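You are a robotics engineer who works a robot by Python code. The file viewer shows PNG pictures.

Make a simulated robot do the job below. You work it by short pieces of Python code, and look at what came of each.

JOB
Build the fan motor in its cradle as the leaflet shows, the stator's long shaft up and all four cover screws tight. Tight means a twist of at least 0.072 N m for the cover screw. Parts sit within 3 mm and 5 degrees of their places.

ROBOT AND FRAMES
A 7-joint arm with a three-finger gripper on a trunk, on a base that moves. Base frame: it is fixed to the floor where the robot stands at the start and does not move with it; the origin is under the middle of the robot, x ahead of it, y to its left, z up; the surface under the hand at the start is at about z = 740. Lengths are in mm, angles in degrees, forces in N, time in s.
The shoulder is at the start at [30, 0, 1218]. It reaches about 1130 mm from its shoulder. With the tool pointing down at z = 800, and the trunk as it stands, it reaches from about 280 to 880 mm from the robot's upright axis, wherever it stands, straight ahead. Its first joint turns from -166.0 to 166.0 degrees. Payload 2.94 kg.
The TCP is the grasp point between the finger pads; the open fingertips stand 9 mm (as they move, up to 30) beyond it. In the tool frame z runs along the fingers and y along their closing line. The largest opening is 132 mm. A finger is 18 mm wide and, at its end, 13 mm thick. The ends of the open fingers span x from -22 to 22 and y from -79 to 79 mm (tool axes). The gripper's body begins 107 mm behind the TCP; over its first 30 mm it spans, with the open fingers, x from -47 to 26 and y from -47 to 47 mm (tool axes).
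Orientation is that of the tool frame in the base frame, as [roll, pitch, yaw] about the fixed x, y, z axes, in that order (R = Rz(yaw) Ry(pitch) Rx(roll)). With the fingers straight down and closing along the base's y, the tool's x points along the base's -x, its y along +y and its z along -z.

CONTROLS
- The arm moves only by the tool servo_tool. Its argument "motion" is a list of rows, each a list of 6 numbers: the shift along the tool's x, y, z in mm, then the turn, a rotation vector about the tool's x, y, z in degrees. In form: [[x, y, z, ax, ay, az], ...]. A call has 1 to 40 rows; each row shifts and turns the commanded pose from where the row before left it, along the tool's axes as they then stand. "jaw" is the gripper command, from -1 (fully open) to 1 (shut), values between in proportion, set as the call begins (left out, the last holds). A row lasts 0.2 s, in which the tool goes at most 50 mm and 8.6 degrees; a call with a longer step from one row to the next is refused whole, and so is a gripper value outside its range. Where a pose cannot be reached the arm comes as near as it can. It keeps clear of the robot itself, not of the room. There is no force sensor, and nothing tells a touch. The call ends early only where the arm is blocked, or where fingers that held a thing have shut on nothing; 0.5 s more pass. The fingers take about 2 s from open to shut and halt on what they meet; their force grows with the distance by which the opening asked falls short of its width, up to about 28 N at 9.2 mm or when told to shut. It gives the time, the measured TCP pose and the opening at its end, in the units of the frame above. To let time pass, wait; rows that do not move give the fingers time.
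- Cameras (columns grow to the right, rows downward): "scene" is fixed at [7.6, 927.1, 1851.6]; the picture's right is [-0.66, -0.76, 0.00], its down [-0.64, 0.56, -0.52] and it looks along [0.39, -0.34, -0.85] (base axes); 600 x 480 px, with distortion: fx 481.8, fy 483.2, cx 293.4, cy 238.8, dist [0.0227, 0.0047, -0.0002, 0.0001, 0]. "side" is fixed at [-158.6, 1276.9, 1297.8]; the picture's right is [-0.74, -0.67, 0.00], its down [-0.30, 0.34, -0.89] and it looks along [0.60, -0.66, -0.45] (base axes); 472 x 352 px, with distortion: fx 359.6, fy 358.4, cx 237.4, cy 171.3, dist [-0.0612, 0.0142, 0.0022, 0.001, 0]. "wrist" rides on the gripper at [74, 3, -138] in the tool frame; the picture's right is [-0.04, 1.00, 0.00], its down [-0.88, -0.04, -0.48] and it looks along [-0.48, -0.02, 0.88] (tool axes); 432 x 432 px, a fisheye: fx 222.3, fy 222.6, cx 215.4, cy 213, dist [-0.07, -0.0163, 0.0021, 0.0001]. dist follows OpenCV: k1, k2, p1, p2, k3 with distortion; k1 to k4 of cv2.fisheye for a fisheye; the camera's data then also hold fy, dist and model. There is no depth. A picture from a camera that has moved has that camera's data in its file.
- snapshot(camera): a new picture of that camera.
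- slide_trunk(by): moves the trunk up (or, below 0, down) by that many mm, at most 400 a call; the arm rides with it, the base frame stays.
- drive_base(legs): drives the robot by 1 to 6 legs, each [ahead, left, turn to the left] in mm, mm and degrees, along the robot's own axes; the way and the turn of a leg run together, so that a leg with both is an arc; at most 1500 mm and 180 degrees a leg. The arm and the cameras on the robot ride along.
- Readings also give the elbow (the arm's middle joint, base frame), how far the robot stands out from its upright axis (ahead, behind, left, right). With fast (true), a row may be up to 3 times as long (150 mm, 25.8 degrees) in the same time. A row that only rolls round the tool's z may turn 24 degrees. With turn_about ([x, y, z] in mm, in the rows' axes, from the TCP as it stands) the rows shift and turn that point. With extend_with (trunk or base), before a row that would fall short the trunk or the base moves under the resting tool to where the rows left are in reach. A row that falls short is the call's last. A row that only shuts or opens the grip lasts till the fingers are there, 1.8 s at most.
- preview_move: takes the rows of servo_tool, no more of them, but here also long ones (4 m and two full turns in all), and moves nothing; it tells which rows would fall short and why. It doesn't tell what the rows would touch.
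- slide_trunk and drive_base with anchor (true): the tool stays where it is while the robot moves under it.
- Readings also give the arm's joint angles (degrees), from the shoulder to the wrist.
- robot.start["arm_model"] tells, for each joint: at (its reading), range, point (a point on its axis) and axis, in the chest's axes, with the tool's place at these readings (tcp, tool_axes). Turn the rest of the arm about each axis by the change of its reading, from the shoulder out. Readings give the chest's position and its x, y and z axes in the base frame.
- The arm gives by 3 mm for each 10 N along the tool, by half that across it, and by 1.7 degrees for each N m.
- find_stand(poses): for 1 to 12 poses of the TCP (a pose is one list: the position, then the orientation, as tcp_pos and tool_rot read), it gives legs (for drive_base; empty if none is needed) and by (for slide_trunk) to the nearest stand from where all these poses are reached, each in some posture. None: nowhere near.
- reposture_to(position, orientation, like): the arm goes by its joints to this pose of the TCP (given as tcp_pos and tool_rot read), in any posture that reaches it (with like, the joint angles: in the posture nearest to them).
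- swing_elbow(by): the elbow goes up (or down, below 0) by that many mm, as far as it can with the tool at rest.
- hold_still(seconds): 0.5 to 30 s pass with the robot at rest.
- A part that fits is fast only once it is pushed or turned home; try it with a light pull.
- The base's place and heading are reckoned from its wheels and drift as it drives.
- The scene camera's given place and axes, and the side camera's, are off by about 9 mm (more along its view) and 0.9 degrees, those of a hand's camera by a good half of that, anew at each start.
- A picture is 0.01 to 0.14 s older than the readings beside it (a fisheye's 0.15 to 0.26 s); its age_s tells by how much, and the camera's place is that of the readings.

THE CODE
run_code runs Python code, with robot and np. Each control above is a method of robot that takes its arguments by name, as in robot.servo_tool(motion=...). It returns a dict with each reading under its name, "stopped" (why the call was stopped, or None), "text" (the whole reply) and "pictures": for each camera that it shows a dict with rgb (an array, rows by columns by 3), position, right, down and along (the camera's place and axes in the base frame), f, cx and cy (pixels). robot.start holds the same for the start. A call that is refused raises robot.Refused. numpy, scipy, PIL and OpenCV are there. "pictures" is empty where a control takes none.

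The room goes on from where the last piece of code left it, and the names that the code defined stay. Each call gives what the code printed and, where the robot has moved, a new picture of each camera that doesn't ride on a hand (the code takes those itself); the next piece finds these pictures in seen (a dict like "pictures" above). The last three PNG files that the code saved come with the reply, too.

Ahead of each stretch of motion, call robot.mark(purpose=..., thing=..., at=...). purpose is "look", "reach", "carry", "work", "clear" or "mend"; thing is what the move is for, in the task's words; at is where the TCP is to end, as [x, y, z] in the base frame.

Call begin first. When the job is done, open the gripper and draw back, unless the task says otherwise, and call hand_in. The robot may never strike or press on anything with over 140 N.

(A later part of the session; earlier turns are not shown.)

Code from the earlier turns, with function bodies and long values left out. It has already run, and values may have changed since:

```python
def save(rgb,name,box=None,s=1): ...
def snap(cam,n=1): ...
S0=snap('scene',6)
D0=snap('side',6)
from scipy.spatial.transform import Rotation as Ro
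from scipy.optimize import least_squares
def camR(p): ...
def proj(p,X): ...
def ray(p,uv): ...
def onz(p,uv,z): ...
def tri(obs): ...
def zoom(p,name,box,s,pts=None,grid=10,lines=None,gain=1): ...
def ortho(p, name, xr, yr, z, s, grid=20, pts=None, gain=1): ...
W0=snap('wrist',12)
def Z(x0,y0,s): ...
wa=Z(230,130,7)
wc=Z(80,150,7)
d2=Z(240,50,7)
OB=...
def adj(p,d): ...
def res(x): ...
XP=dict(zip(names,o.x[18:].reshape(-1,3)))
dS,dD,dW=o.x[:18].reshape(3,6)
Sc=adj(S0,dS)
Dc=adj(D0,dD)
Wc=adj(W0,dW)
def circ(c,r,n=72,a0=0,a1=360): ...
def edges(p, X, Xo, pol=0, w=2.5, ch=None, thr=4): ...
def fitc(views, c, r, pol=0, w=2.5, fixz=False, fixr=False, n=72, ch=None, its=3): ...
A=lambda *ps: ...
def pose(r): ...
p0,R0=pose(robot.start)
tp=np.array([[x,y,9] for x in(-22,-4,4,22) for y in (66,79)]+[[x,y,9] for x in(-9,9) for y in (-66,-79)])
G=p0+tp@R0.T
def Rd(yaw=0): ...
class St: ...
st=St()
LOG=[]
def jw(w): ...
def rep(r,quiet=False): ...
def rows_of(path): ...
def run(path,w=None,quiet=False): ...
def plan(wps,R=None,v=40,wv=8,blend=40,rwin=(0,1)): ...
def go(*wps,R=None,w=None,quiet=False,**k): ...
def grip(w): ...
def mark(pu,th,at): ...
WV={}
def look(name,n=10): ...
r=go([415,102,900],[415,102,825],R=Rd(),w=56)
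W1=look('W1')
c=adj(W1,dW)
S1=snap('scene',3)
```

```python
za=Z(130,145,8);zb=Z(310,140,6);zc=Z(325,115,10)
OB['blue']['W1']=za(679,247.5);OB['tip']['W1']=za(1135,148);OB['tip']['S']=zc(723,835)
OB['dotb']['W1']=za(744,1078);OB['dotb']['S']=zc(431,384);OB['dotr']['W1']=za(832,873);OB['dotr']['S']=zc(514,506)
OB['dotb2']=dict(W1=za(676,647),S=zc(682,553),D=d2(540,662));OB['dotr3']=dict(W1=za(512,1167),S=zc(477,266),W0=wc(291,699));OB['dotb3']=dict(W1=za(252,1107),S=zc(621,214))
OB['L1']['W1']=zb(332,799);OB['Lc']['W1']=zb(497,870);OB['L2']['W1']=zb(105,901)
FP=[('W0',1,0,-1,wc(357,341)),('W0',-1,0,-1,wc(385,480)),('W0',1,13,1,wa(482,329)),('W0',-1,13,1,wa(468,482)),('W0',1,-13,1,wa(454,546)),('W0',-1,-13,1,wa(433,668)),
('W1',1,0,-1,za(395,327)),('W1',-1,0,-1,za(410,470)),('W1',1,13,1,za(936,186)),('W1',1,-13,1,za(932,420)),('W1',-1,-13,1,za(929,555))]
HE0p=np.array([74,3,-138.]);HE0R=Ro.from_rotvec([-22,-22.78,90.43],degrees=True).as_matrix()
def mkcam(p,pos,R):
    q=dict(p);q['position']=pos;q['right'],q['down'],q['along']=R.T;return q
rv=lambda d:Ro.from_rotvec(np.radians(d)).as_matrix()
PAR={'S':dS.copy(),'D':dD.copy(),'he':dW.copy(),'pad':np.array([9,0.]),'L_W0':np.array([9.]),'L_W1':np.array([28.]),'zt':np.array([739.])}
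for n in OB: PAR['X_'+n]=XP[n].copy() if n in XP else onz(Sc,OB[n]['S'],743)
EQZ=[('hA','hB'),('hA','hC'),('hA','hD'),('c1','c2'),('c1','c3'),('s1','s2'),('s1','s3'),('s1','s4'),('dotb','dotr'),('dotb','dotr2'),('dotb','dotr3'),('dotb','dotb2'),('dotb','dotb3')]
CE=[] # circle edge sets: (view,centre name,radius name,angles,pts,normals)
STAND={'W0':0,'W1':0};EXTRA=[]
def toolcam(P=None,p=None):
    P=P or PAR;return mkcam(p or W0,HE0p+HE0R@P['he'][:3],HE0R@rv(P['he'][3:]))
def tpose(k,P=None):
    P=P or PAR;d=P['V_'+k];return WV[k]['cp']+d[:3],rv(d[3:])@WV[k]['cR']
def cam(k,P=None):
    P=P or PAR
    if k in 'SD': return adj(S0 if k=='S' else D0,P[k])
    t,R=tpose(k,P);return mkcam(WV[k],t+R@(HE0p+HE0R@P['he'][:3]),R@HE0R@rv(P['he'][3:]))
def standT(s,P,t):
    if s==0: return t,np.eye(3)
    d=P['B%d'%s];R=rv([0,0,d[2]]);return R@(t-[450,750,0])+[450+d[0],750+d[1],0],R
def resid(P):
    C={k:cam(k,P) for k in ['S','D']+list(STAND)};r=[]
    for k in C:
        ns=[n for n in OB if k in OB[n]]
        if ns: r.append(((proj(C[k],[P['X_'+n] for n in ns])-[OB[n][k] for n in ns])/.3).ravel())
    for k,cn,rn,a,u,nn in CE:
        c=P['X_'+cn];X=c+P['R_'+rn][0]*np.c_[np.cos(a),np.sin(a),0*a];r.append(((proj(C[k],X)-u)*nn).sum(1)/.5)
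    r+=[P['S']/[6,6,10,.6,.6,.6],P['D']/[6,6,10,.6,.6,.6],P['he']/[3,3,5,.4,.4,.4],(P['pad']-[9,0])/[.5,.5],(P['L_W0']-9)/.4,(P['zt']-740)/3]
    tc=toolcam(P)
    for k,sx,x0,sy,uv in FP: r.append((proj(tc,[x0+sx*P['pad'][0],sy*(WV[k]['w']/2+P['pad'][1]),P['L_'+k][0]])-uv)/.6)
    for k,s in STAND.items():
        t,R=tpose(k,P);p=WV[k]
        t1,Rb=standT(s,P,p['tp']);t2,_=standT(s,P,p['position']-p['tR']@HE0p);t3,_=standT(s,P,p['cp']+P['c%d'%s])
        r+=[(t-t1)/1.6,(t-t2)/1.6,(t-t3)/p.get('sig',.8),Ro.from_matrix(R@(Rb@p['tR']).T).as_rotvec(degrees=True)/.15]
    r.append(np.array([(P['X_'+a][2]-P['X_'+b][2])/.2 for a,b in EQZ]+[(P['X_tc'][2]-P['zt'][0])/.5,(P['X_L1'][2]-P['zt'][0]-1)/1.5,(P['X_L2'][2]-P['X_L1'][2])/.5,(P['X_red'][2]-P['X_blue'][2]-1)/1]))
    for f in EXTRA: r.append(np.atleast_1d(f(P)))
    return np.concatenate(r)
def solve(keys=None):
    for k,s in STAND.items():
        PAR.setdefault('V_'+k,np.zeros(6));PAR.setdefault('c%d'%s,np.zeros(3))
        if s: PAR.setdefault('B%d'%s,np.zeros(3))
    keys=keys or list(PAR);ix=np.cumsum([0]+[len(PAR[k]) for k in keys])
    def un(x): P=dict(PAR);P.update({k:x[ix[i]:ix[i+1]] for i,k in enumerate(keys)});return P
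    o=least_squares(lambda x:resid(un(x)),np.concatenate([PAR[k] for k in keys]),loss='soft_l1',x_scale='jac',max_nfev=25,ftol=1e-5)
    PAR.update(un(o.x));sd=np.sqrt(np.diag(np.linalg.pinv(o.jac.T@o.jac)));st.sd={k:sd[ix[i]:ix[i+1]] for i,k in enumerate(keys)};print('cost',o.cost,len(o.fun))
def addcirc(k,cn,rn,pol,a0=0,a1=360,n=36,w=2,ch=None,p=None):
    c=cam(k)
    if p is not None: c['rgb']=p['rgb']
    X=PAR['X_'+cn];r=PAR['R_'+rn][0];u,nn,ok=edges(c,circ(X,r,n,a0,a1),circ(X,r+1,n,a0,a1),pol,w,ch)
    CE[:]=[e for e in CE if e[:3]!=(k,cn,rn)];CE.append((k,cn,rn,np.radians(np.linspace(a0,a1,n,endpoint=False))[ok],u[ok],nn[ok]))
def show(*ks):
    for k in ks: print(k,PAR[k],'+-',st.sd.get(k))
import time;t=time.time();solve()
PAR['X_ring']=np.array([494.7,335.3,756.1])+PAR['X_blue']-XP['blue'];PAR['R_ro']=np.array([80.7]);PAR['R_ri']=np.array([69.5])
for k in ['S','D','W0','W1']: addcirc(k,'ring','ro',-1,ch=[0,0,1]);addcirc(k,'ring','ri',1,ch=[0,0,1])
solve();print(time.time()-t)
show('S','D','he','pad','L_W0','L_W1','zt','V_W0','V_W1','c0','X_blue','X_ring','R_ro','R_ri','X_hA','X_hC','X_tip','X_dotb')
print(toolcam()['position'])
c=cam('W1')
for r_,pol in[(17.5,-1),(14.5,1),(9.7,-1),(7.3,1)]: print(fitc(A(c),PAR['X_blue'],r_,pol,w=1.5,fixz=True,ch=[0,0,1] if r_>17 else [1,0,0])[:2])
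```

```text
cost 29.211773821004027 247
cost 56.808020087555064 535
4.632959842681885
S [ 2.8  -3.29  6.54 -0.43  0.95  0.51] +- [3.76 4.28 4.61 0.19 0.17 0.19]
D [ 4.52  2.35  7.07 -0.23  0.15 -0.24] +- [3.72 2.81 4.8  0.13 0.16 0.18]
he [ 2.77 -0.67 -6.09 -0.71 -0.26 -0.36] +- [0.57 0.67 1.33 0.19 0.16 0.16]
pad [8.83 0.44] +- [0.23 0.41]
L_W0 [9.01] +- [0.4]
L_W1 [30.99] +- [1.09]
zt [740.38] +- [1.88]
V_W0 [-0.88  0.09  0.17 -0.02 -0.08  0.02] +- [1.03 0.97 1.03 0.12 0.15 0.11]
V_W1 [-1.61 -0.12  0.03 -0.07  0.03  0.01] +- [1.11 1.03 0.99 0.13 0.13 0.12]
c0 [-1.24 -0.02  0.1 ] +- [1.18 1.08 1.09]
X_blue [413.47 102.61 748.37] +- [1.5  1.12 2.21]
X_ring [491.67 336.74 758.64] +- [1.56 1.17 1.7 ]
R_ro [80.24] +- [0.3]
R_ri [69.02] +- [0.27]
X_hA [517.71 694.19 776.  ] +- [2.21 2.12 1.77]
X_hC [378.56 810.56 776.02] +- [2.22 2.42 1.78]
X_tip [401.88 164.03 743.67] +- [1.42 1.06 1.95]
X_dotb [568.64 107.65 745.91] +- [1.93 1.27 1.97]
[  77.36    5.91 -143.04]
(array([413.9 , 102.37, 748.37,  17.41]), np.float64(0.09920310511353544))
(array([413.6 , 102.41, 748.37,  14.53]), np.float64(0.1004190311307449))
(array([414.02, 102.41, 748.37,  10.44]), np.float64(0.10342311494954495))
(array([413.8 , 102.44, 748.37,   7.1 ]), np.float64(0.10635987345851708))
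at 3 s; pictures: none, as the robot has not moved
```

```python
go([415.2,102.5,774.5],v=20)
W2=look('W2');STAND['W2']=0;PAR['V_W2']=PAR['V_W1'].copy();c=cam('W2')
zoom(c,'a.png',(130,130,310,320),7,np.vstack([proj(c,circ(PAR['X_blue'],17.5)),proj(c,[PAR['X_'+n] for n in OB])]))
zoom(c,'b.png',(300,130,432,340),6,np.vstack([proj(c,circ(PAR['X_ring'],80)),proj(c,[PAR['X_'+n] for n in OB])]))
```

```text
t 4.8 p [413.2 102.4 776.1] rot [180.0, 0.0, 179.9] w 56.0 | p-cmd [-2.  -0.1  1.6] rot-cmd [-0.  -0.  -0.1] stop None
at 5 s; pictures: scene, side, a.png, b.png
```

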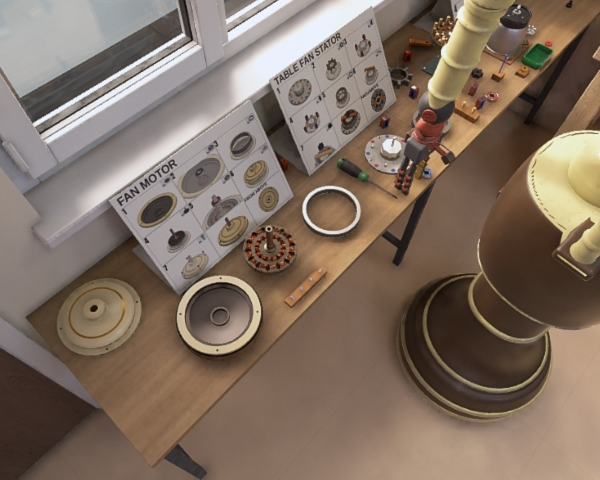

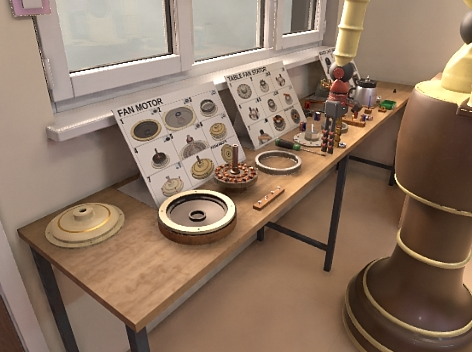

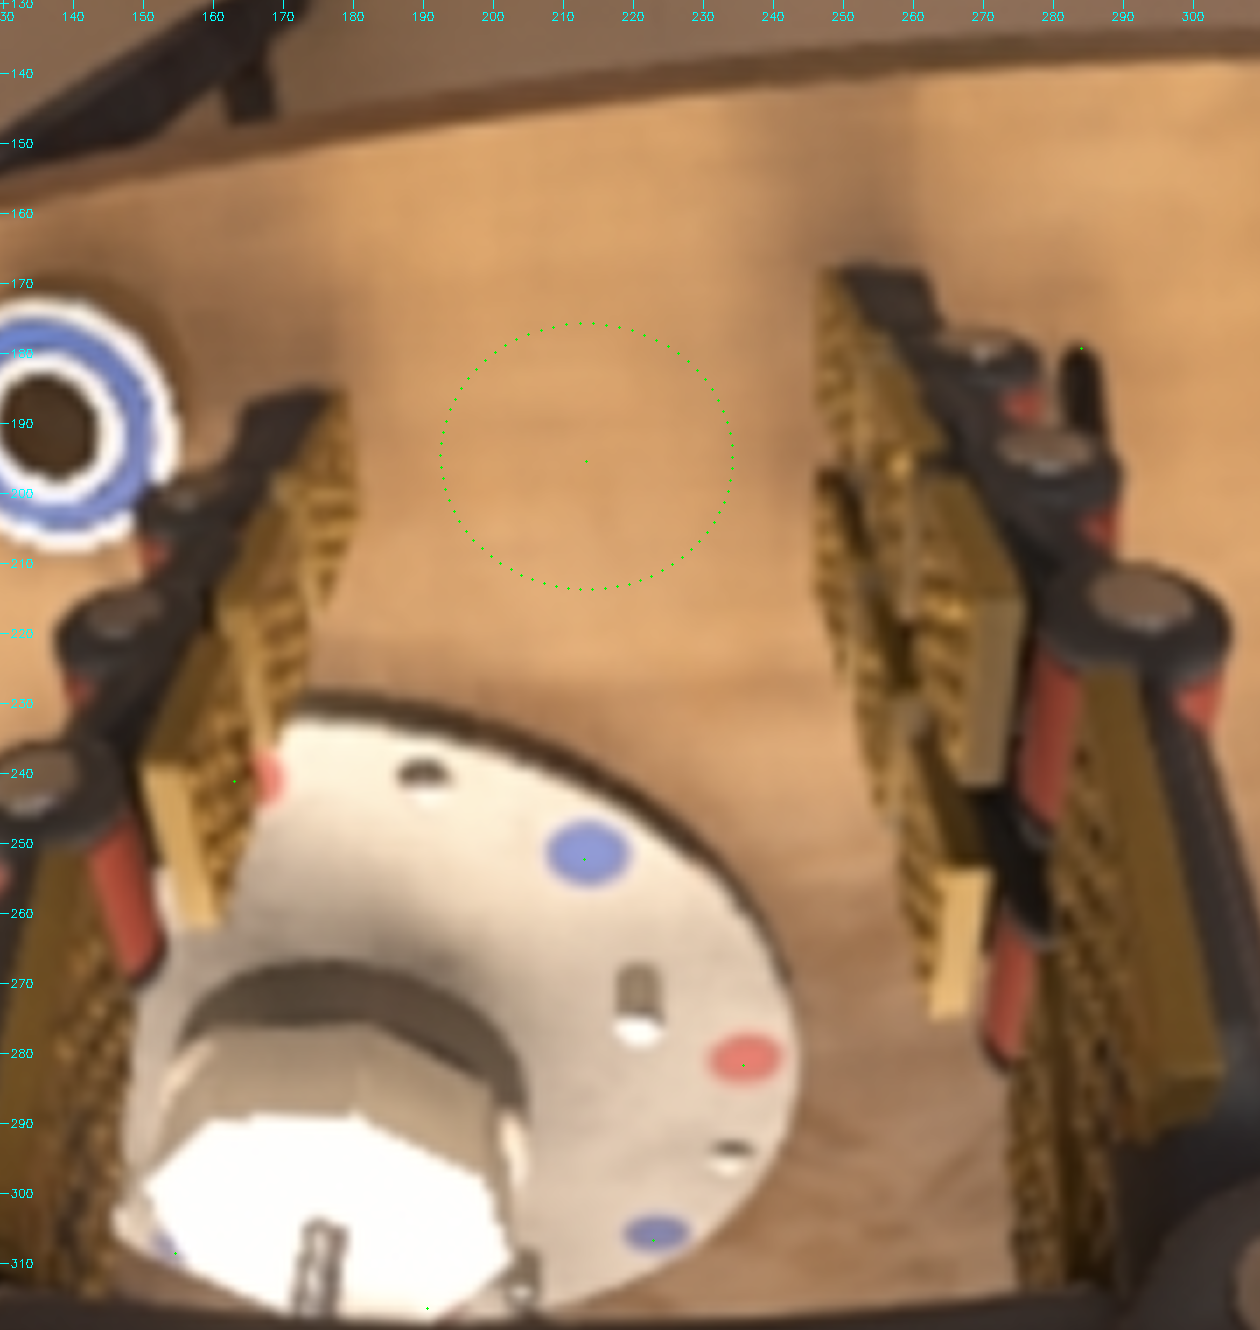

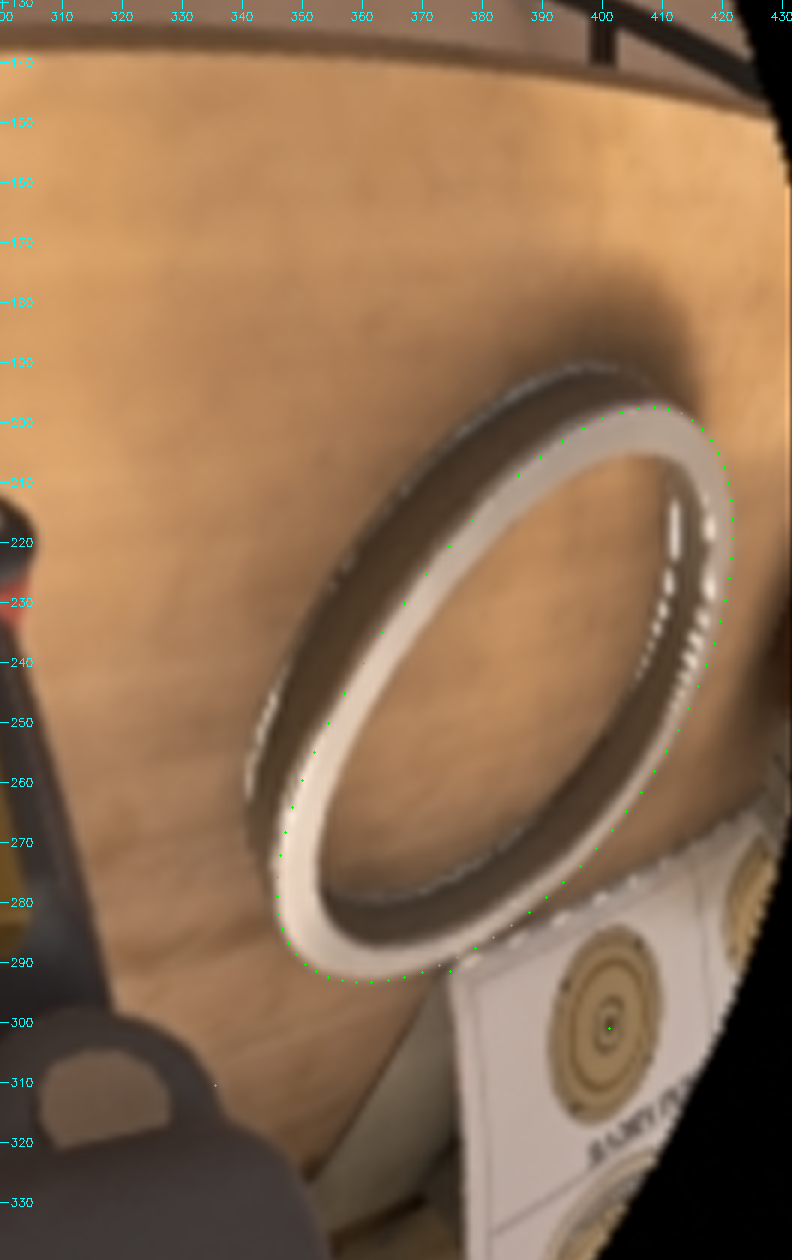

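```python
za=Z(130,130,7);zb=Z(300,130,6)
OB['dotb2']['W2']=za(588,853);OB['dotr']['W2']=za(745,1058);OB['dotb']['W2']=za(656,1233);OB['tip']['W2']=za(1080,346);OB['Lc']['W2']=zb(609,1024);OB['L1']['W2']=zb(446,962)
addcirc('W2','ring','ro',-1,ch=[0,0,1]);addcirc('W2','ring','ri',1,ch=[0,0,1]);solve()
show('he','L_W1','zt','V_W1','V_W2','c0','X_blue','X_dotb','X_tip')
W2b=look('W2b');c=cam('W2');c['rgb']=W2b['rgb']
b=onz(c,(135.5,190),PAR['X_blue'][2]);print(b)
def fitbear(c,b,rs=[(17.4,-1),(14.5,1),(10.4,-1),(7.1,1)],a=(0,360)):
    o=[]
    for i,(r_,pol) in enumerate(rs):
        x,m,E=fitc([(c,*a)],b,r_,pol,w=2,fixz=True,ch=[0,0,1] if i==0 else [0,1,0]);print(x,round(m,2));o.append(x)
    return np.array(o)
o=fitbear(c,b)
zoom(c,'a.png',(70,130,250,270),7,proj(c,circ(o[0,:3],17.5)))
```

```text
cost 75.05679020478183 631
he [ 2.52 -0.57 -6.11 -0.68 -0.18 -0.37] +- [0.5  0.57 1.32 0.15 0.14 0.15]
L_W1 [31.01] +- [1.08]
zt [740.14] +- [1.74]
V_W1 [-1.76  0.13 -0.07 -0.07  0.07 -0.02] +- [0.84 0.79 0.83 0.11 0.13 0.1 ]
V_W2 [-2.03 -0.28  1.07 -0.01 -0.03 -0.03] +- [0.83 0.79 0.82 0.11 0.13 0.11]
c0 [-1.64  0.04  0.42] +- [0.93 0.88 0.95]
X_blue [413.38 102.9  747.91] +- [1.26 0.89 2.04]
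X_dotb [568.66 108.08 745.28] +- [1.64 0.99 1.73]
X_tip [401.78 164.34 743.21] +- [1.14 0.84 1.74]
[404.97  34.1  747.91]
[405.79  34.95 747.91  17.34] 0.11
[405.57  34.79 747.91  14.66] 0.1
[405.86  34.75 747.91  10.33] 0.11
[405.61  34.78 747.91   7.21] 0.19
at 5 s; pictures: a.png
```

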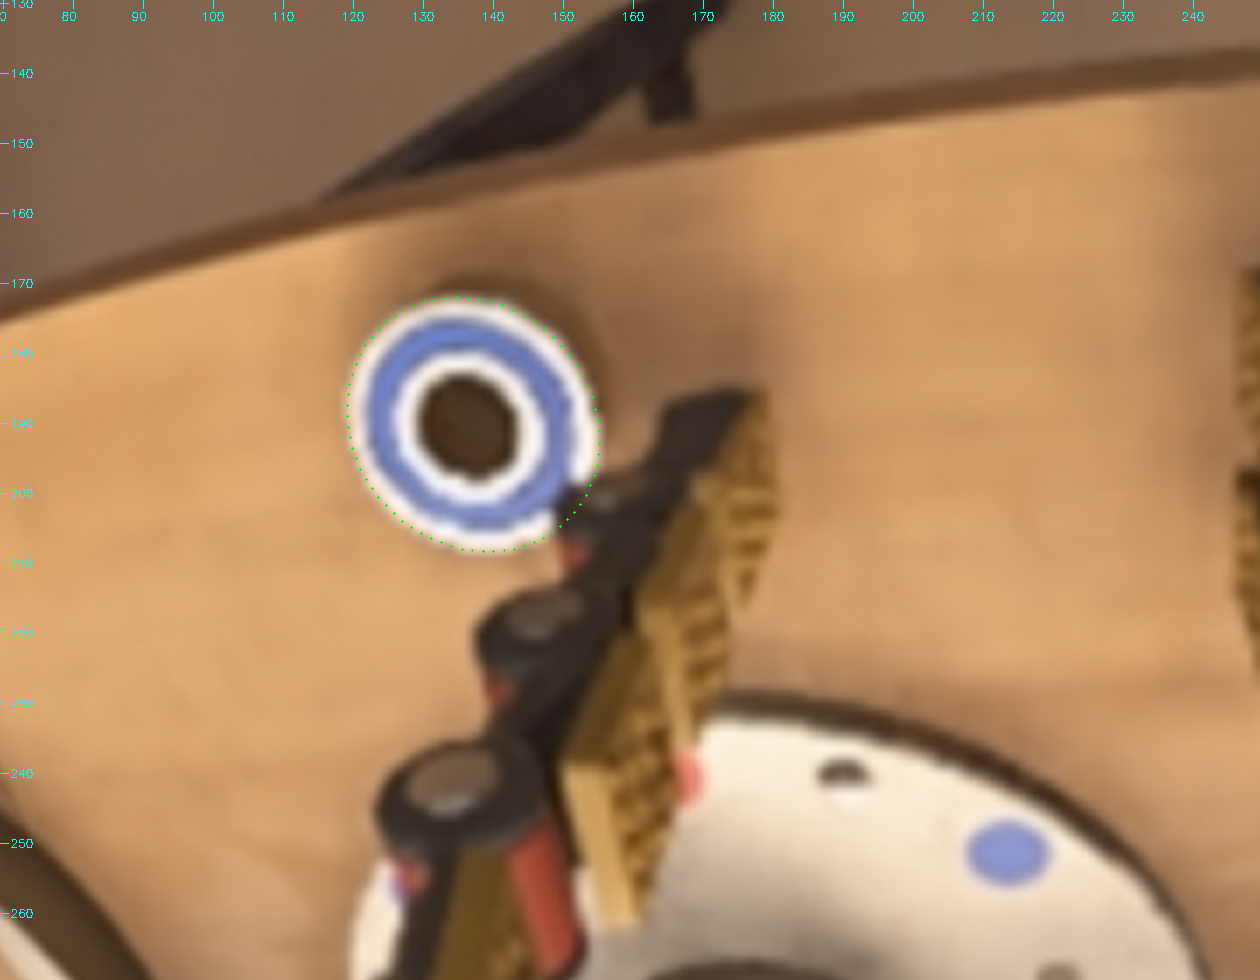

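```python
mark('mend','blue bearing',[406,35,774])
go([415.2,102.5,803],[407.5,34.9,803],[407.5,34.9,773.5],v=22,blend=14)
W3=look('W3');STAND['W3']=0;PAR['V_W3']=PAR['V_W2'].copy();c=cam('W3')
zoom(c,'a.png',(130,130,350,320),6,np.vstack([proj(c,circ([405.7,34.8,747.9],17.5)),proj(c,[PAR['X_'+n] for n in OB])]))
```

```text
t 6.9 p [406.7  34.3 774.9] rot [180.0, 0.0, 180.0] w 56.0 | p-cmd [-0.8 -0.6  1.4] rot-cmd [-0. -0. -0.] stop None
at 7 s; pictures: scene, side, a.png
```

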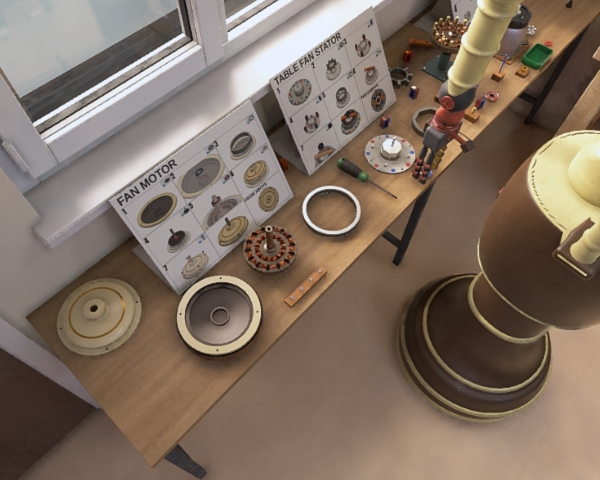

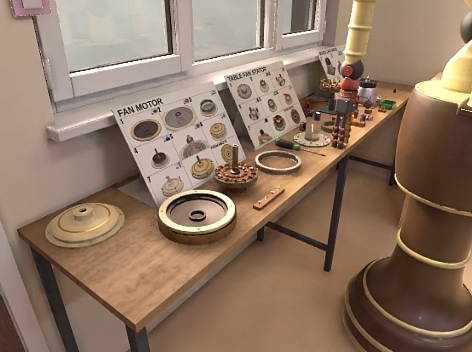

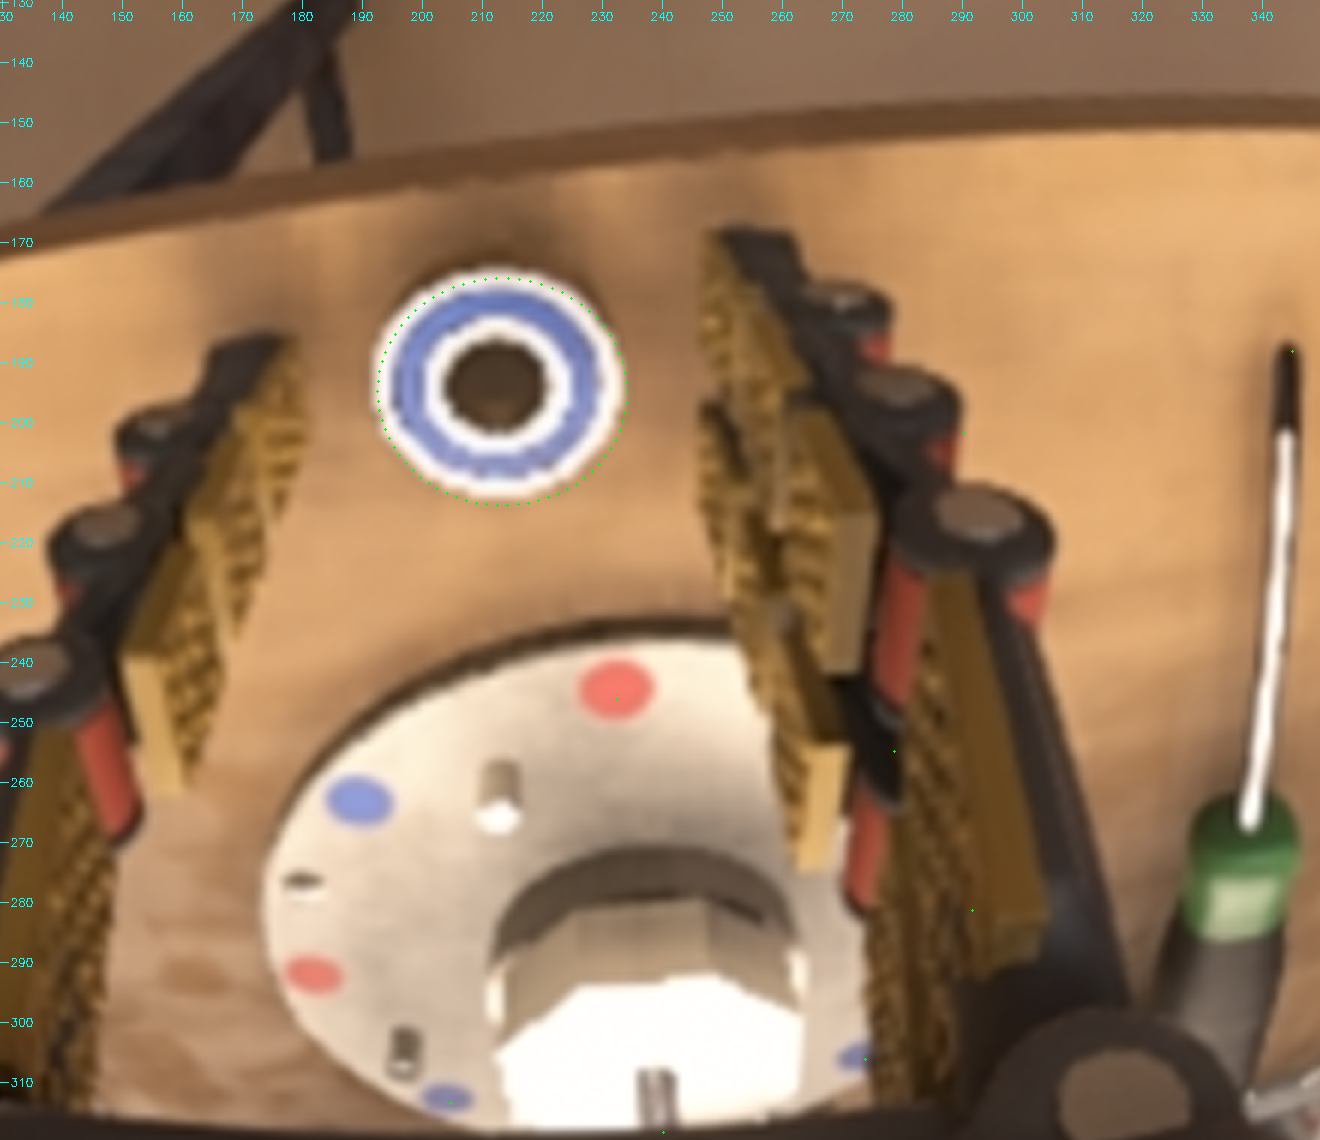

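```python
za=Z(130,130,6)
OB['dotr2']['W3']=za(616,689);OB['dotb3']['W3']=za(447,1097);OB['tip']['W3']=za(1289,341)
solve()
PAR['X_blue2']=np.array([405.7,34.8,747.9]);EQZ.append(('blue','blue2'))
for n,r_ in zip(['b1','b2','b3','b4'],[17.4,14.6,10.4,7.1]): PAR['R_'+n]=np.array([r_])
for k,cn in [('W1','blue'),('W2','blue2'),('W3','blue2')]:
    for n,pol in zip(['b1','b2','b3','b4'],[-1,1,-1,1]): addcirc(k,cn,n,pol,n=24,ch=[0,0,1] if n=='b1' else [0,1,0])
solve()
show('he','L_W1','zt','V_W1','V_W2','V_W3','c0','X_blue2','X_dotb','X_tip','R_b1','R_b4')
t,R=tpose('W3');print('bearing top in tool',R.T@(PAR['X_blue2']-t))
```

```text
cost 76.84238661934924 649
cost 102.48492697375976 936
he [ 2.47 -0.57 -6.15 -0.68 -0.17 -0.33] +- [0.49 0.56 1.32 0.15 0.13 0.15]
L_W1 [31.03] +- [1.08]
zt [739.88] +- [1.7]
V_W1 [-1.81  0.05 -0.26 -0.08  0.1  -0.02] +- [0.7  0.69 0.76 0.11 0.14 0.1 ]
V_W2 [-2.04 -0.39  0.87 -0.03  0.   -0.01] +- [0.67 0.68 0.72 0.11 0.12 0.1 ]
V_W3 [-0.77  0.09  1.09  0.03 -0.07 -0.04] +- [0.7  0.73 0.77 0.14 0.15 0.12]
c0 [-1.39  0.03  0.54] +- [0.82 0.77 0.83]
X_blue2 [405.88  34.42 747.13] +- [1.06 0.78 1.69]
X_dotb [568.99 107.93 744.68] +- [1.47 0.88 1.62]
X_tip [401.9  164.38 742.45] +- [1.02 0.76 1.59]
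R_b1 [17.41] +- [0.12]
R_b4 [7.21] +- [0.08]
bearing top in tool [ 0.88 -0.59 27.45]
at 7 s; pictures: none, as the robot has not moved
```

```python
mark('reach','blue bearing',[406,34.5,771])
go([406.8,34.4,771])
grip(0)
W4=look('W4')
zoom(W4,'a.png',(150,140,290,280),7)
```

```text
t 7.3 p [404.7  34.9 771.5] rot [180.0, 0.0, 180.0] w 56.0 | p-cmd [-2.1  0.5  0.5] rot-cmd [-0. -0. -0.] stop None
t 8.6 p [406.   34.2 772.5] rot [179.8, 0.1, 179.9] w 34.5 | p-cmd [-0.8 -0.2  1.5] rot-cmd [ 0.2 -0.1 -0.1] stop None
at 9 s; pictures: scene, side, a.png
```

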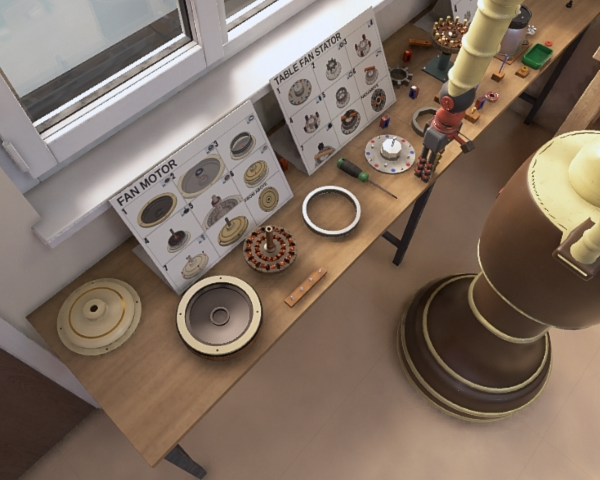

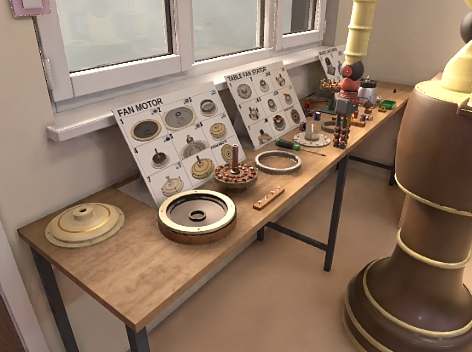

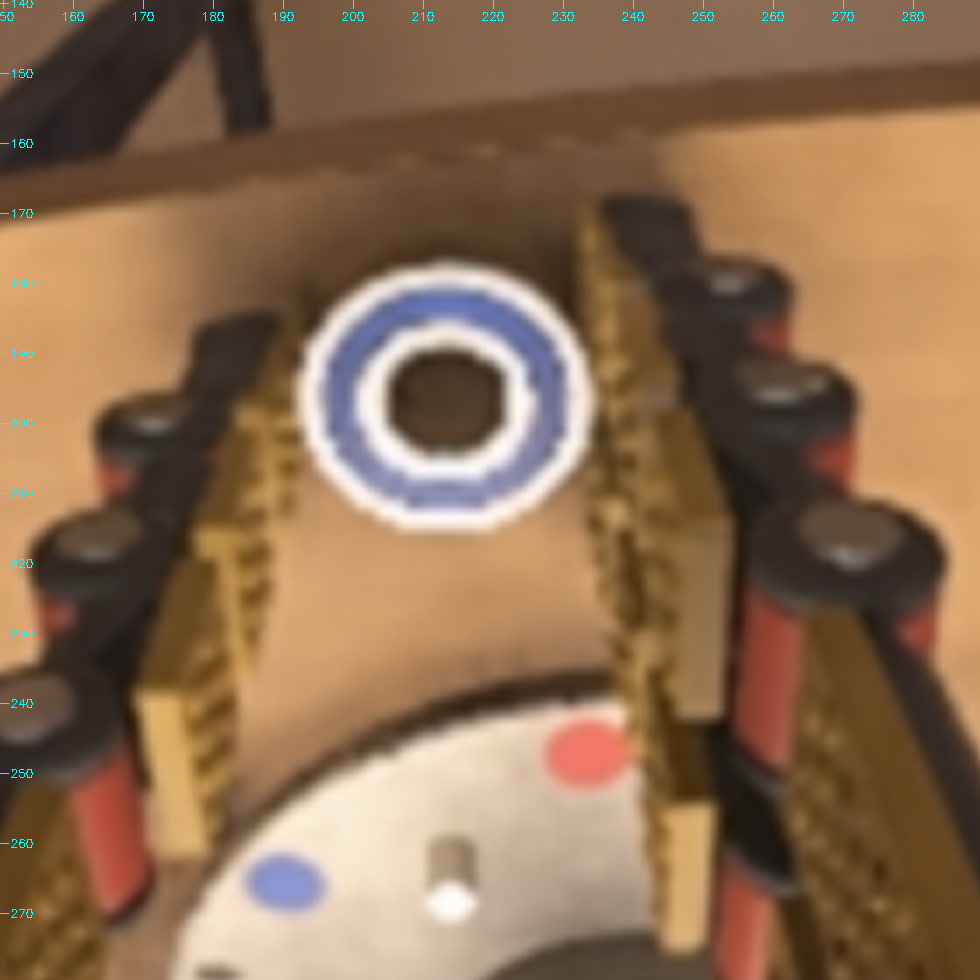

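```python
mark('carry','blue bearing',[448,752,783])
go([406.8,34.4,860],[388,385,915],blend=70)
W5=look('W5')
pre=st.r
r=robot.drive_base(legs=[[60,365,0]]);print(r['text'])
def after_drive(pre,r):
    a=pre['robot x, y, heading'];b=r['robot x, y, heading'];Rz=rv([0,0,b[2]-a[2]])
    st.cp=Rz@(st.cp-[a[0],a[1],0])+[b[0],b[1],0];st.cR=Rz@st.cR;rep(r)
after_drive(pre,r)
W6=look('W6')
zoom(W5,'a.png',(0,0,432,432),2.5,grid=20);zoom(W6,'b.png',(0,0,432,432),3,grid=20)
```

```text
t 11.7 p [386.7 385.1 915.8] rot [179.8, 0.1, 180.0] w 34.5 | p-cmd [-1.3  0.1  0.8] rot-cmd [ 0.2 -0.1  0. ] stop None
t: 14.3
tcp_pos: [442.7, 754.3, 916.8]
tool_rot: [179.7, 0.1, 180.0]
gripper_width: 34.5
joint angles: [-47.1, 18.6, 35.5, 96.4, 0.1, 29.0, 47.1]
elbow: [275.5, 575.7, 1524.9]
trunk travel left (down, up): [-282.0, 258.0]
robot x, y, heading: [55.5, 368.6, 0.3]
stands out: [451.0, 277.0, 448.0, 270.0]
chest position: [61.8, 374.9, 1217.2]
chest axes: [[1.0, 0.002, -0.0033], [-0.0021, 1.0, -0.003], [0.0033, 0.003, 1.0]]
t 14.3 p [442.7 754.3 916.8] rot [179.7, 0.1, 180.0] w 34.5 | p-cmd [ 3.06 -1.47  1.8 ] rot-cmd [ 0.3 -0.1 -0.5] stop None
at 14 s; pictures: scene, side, a.png, b.png
```

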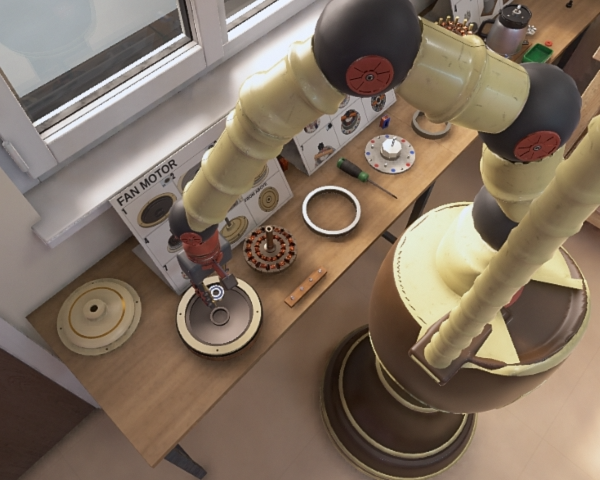

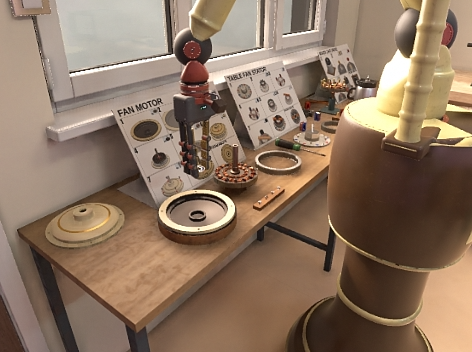

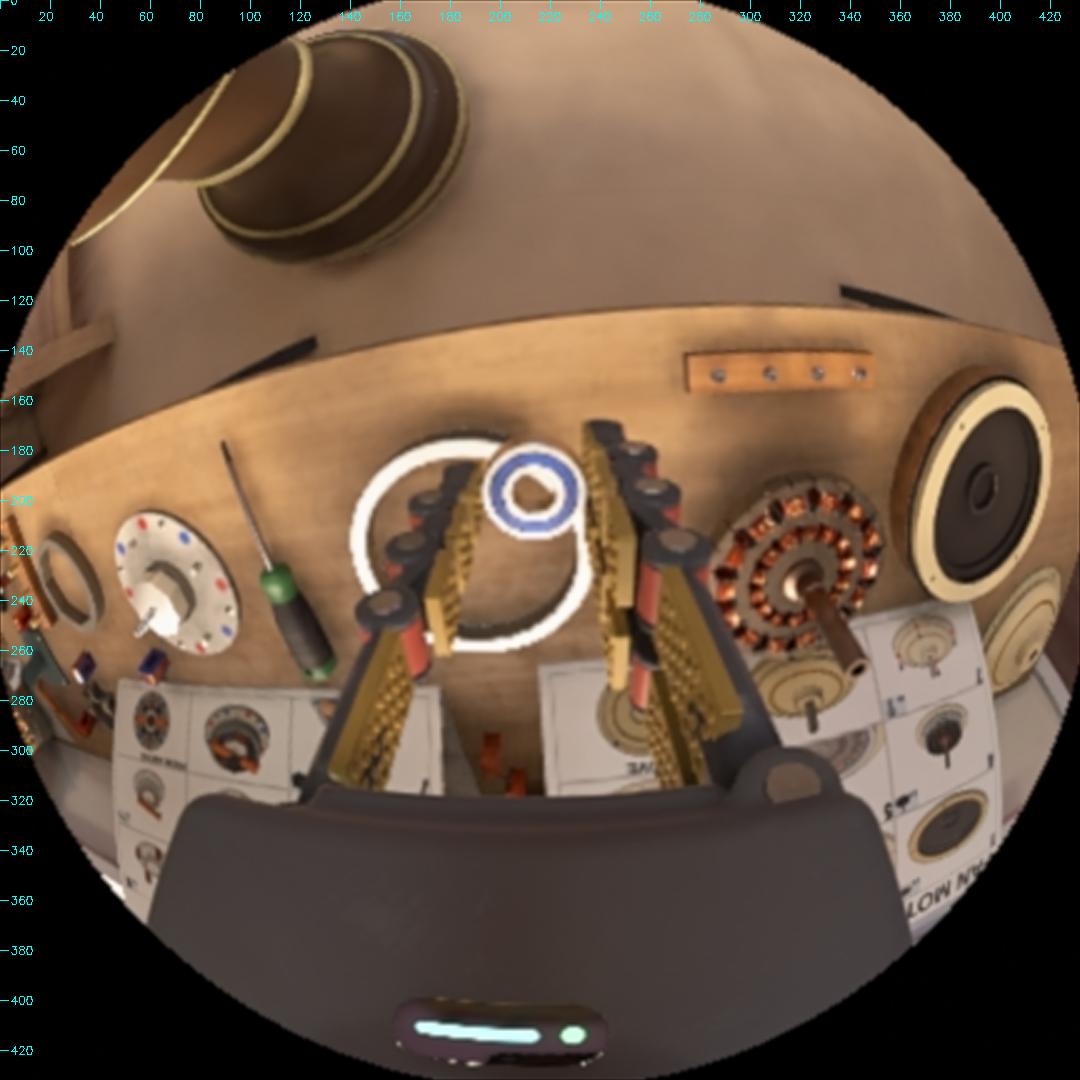

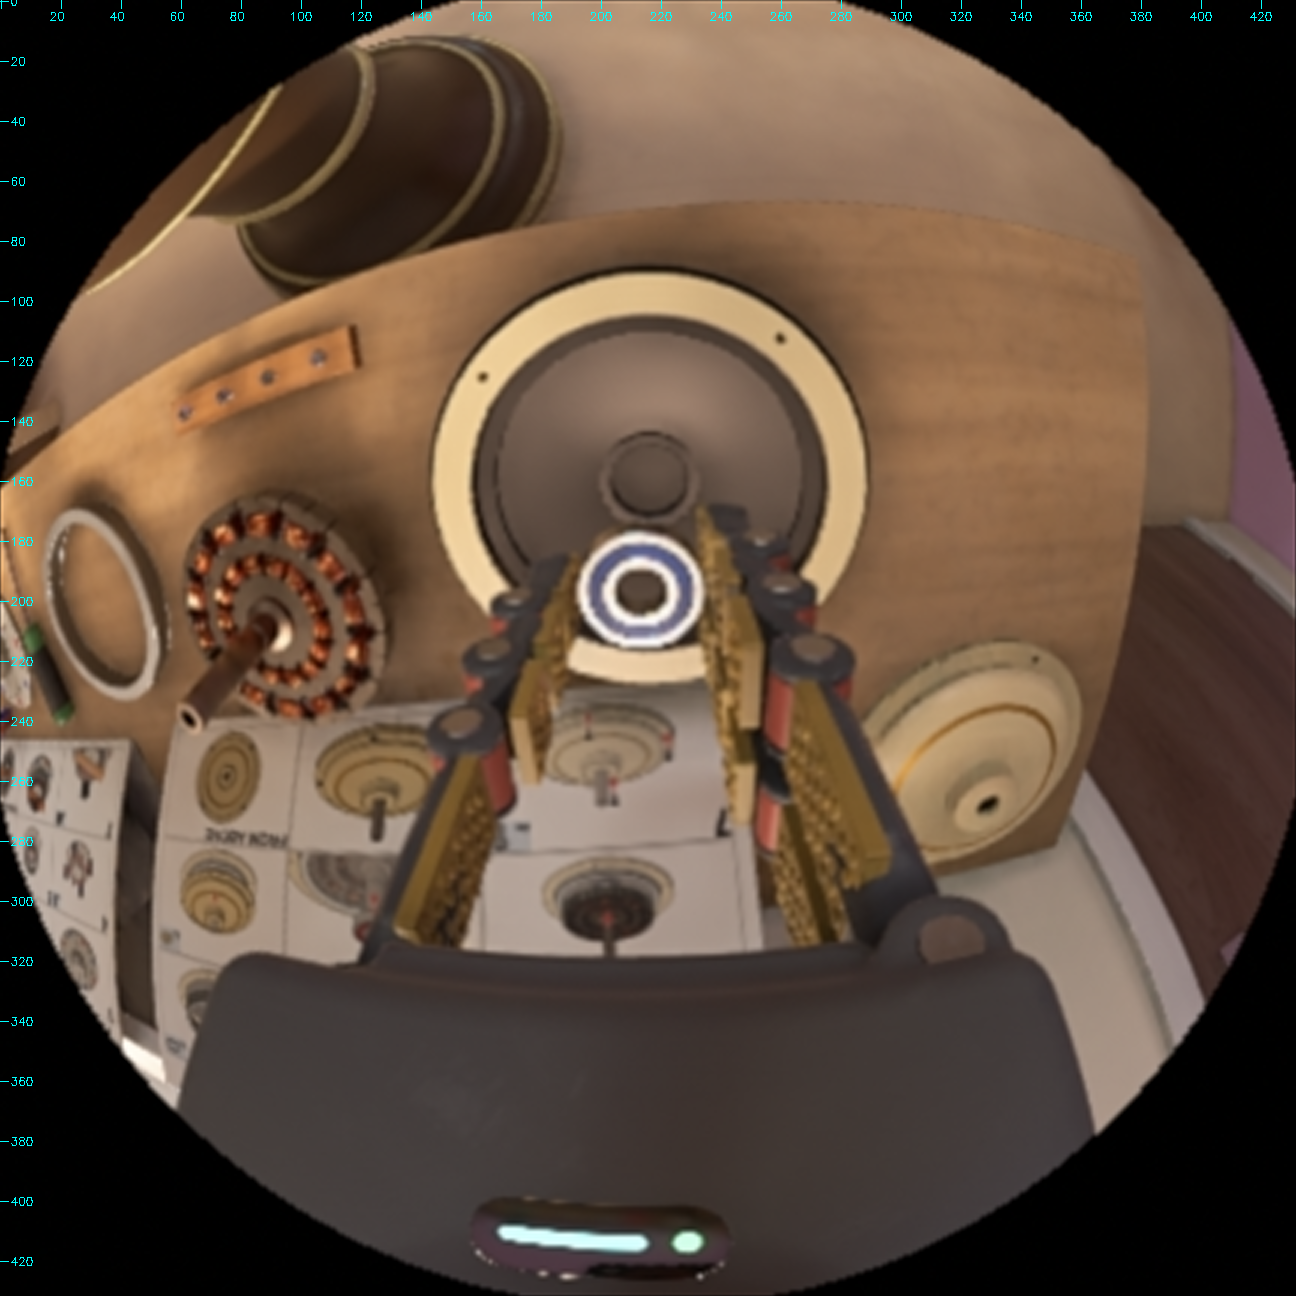

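```python
st.cp=np.array([443.5,753.5,915.]);st.cR=Rd();W6['cp'],W6['cR']=st.cp.copy(),st.cR.copy()
def blob(p,uv,r=2.5,sign=-1):
    g=p['rgb'].astype(float).mean(-1);uv=np.array(uv,float)
    for i in range(4):
        ys,xs=np.mgrid[int(uv[1])-8:int(uv[1])+9,int(uv[0])-8:int(uv[0])+9];d=np.hypot(xs-uv[0],ys-uv[1]);v=g[ys,xs]
        bg=np.median(v[(d>r-.3)&(d<r+1)]);w=np.clip(sign*(v-bg),0,None)*(d<r);w=np.clip(w-.15*w.max(),0,None);uv=np.array([(w*xs).sum(),(w*ys).sum()])/w.sum()
    return uv
z6=Z(0,0,3);z5=Z(0,0,2.5)
STAND['W5']=0;STAND['W6']=1;PAR['V_W5']=PAR['V_W3'].copy();PAR['V_W6']=np.zeros(6)
for n,uv,r_ in [('hD',(483,376),3),('hC',(780,338),3),('c2',(1035,659),2.5),('cov',(987,804),6),('Lc',(227,776),1.8),('shaft',(189,717),3.2)]: OB[n]['W6']=blob(W6,z6(*uv),r_);print(n,OB[n]['W6']-z6(*uv))
for n,uv in [('s4',(318,357)),('s3',(268,377)),('s2',(224,396)),('s1',(186,413))]: OB[n]['W6']=z6(*uv)
for n,uv,r_ in [('hD',(962,426),2.2),('hC',(1044,427),2),('hA',(932,578),2.2),('shaft',(857,667),2.2)]: OB[n]['W5']=blob(W5,z5(*uv),r_);print(n,OB[n]['W5']-z5(*uv))
for n,uv in [('s1',(718,376)),('s2',(770,374)),('s3',(818,373)),('s4',(860,373)),('dotb2',(184,538)),('dotr2',(142,523)),('dotr',(220,585)),('dotb',(226,632)),('tip',(223,441))]: OB[n]['W5']=z5(*uv)
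solve()
H=np.mean([PAR['X_h'+k] for k in 'ABCD'],0)
PAR['X_fl']=H.copy();PAR['X_seat']=H-[0,0,16.7];PAR['X_ledge']=H-[0,0,9]
for n,v in dict(fo=99.3,fi=81,so=23,si=18,li=74).items(): PAR['R_'+n]=np.array([float(v)])
EQZ.append(('fl','hA'))
EXTRA.append(lambda P:np.r_[(P['X_fl']-P['X_seat'])[:2],(P['X_fl']-P['X_ledge'])[:2],(P['X_fl']-(P['X_hA']+P['X_hC'])/2)[:2],(P['X_fl']-(P['X_hB']+P['X_hD'])/2)[:2],(P['X_fl'][2]-P['X_ledge'][2]-9)/50,(P['R_li']-74)/100]/.1)
for k in ['S','D','W5']: addcirc(k,'fl','fo',-1);addcirc(k,'fl','fi',1)
addcirc('W6','fl','fo',-1,60,300);addcirc('W6','fl','fi',1,60,300)
for k in ['S','D','W6']: addcirc(k,'seat','so',-1,w=1.3);addcirc(k,'seat','si',1,w=1.3)
solve()
show('S','D','he','L_W1','zt','V_W5','V_W6','c0','c1','B1','X_blue2','X_fl','X_seat','R_fo','R_fi','R_so','R_si','X_ring','R_ro','R_ri','X_shaft','X_cov','X_s1','X_s4','X_c2')
c=cam('W6')
zoom(c,'a.png',(135,80,295,240),8,proj(c,np.vstack([circ(PAR['X_'+a],PAR['R_'+b][0]) for a,b in [('fl','fo'),('fl','fi'),('seat','so'),('seat','si'),('ledge','li')]])))
zoom(c,'b.png',(50,100,140,250),8)
```

```text
hD [-0.19  0.25]
hC [-0.01  0.05]
c2 [-0.02  0.12]
cov [0.27 0.21]
Lc [-0.2  -0.07]
shaft [-0.36  0.52]
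hD [-0.12  0.09]
hC [ 3.24 -0.51]
hA [0.15 0.14]
shaft [0.3  1.07]
cost 127.48613328642891 1006
cost 194.147914629495 1508
S [ 1.02 -4.52  4.06 -0.48  0.95  0.67] +- [3.07 3.49 3.52 0.16 0.14 0.14]
D [ 1.68  2.81  4.14 -0.22  0.2  -0.06] +- [2.92 2.32 3.68 0.11 0.13 0.13]
he [ 3.06 -0.83 -6.25 -0.75 -0.35 -0.27] +- [0.45 0.51 1.32 0.12 0.12 0.13]
L_W1 [31.02] +- [1.08]
zt [739.5] +- [1.65]
V_W5 [-2.07  0.07  0.71  0.09 -0.08  0.01] +- [0.75 0.75 0.62 0.11 0.12 0.09]
V_W6 [ 0.41 -0.9   1.82  0.01 -0.13  0.11] +- [1.39 1.57 0.79 0.17 0.13 0.12]
c0 [-1.41  0.15  0.5 ] +- [0.75 0.71 0.69]
c1 [-0.28  1.01  1.82] +- [1.46 1.4  1.13]
B1 [ 0.7  -1.9   0.11] +- [1.85 1.94 0.19]
X_blue2 [405.93  34.49 747.04] +- [1.04 0.74 1.61]
X_fl [450.31 754.53 775.17] +- [1.56 1.54 1.45]
X_seat [450.27 754.54 758.53] +- [1.56 1.54 1.5 ]
R_fo [99.67] +- [0.33]
R_fi [80.79] +- [0.28]
R_so [22.85] +- [0.15]
R_si [18.4] +- [0.14]
X_ring [492.77 337.53 757.87] +- [1.06 0.81 1.39]
R_ro [80.42] +- [0.21]
R_ri [69.26] +- [0.19]
X_shaft [498.62 552.2  878.88] +- [1.33 1.11 1.43]
X_cov [651.85 967.83 784.22] +- [2.35 2.32 1.87]
X_s1 [378.04 490.51 754.8 ] +- [1.16 0.97 1.5 ]
X_s4 [369.14 592.32 754.87] +- [1.29 1.17 1.51]
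X_c2 [566.2  998.92 744.02] +- [2.25 2.34 1.83]
at 14 s; pictures: a.png, b.png
```

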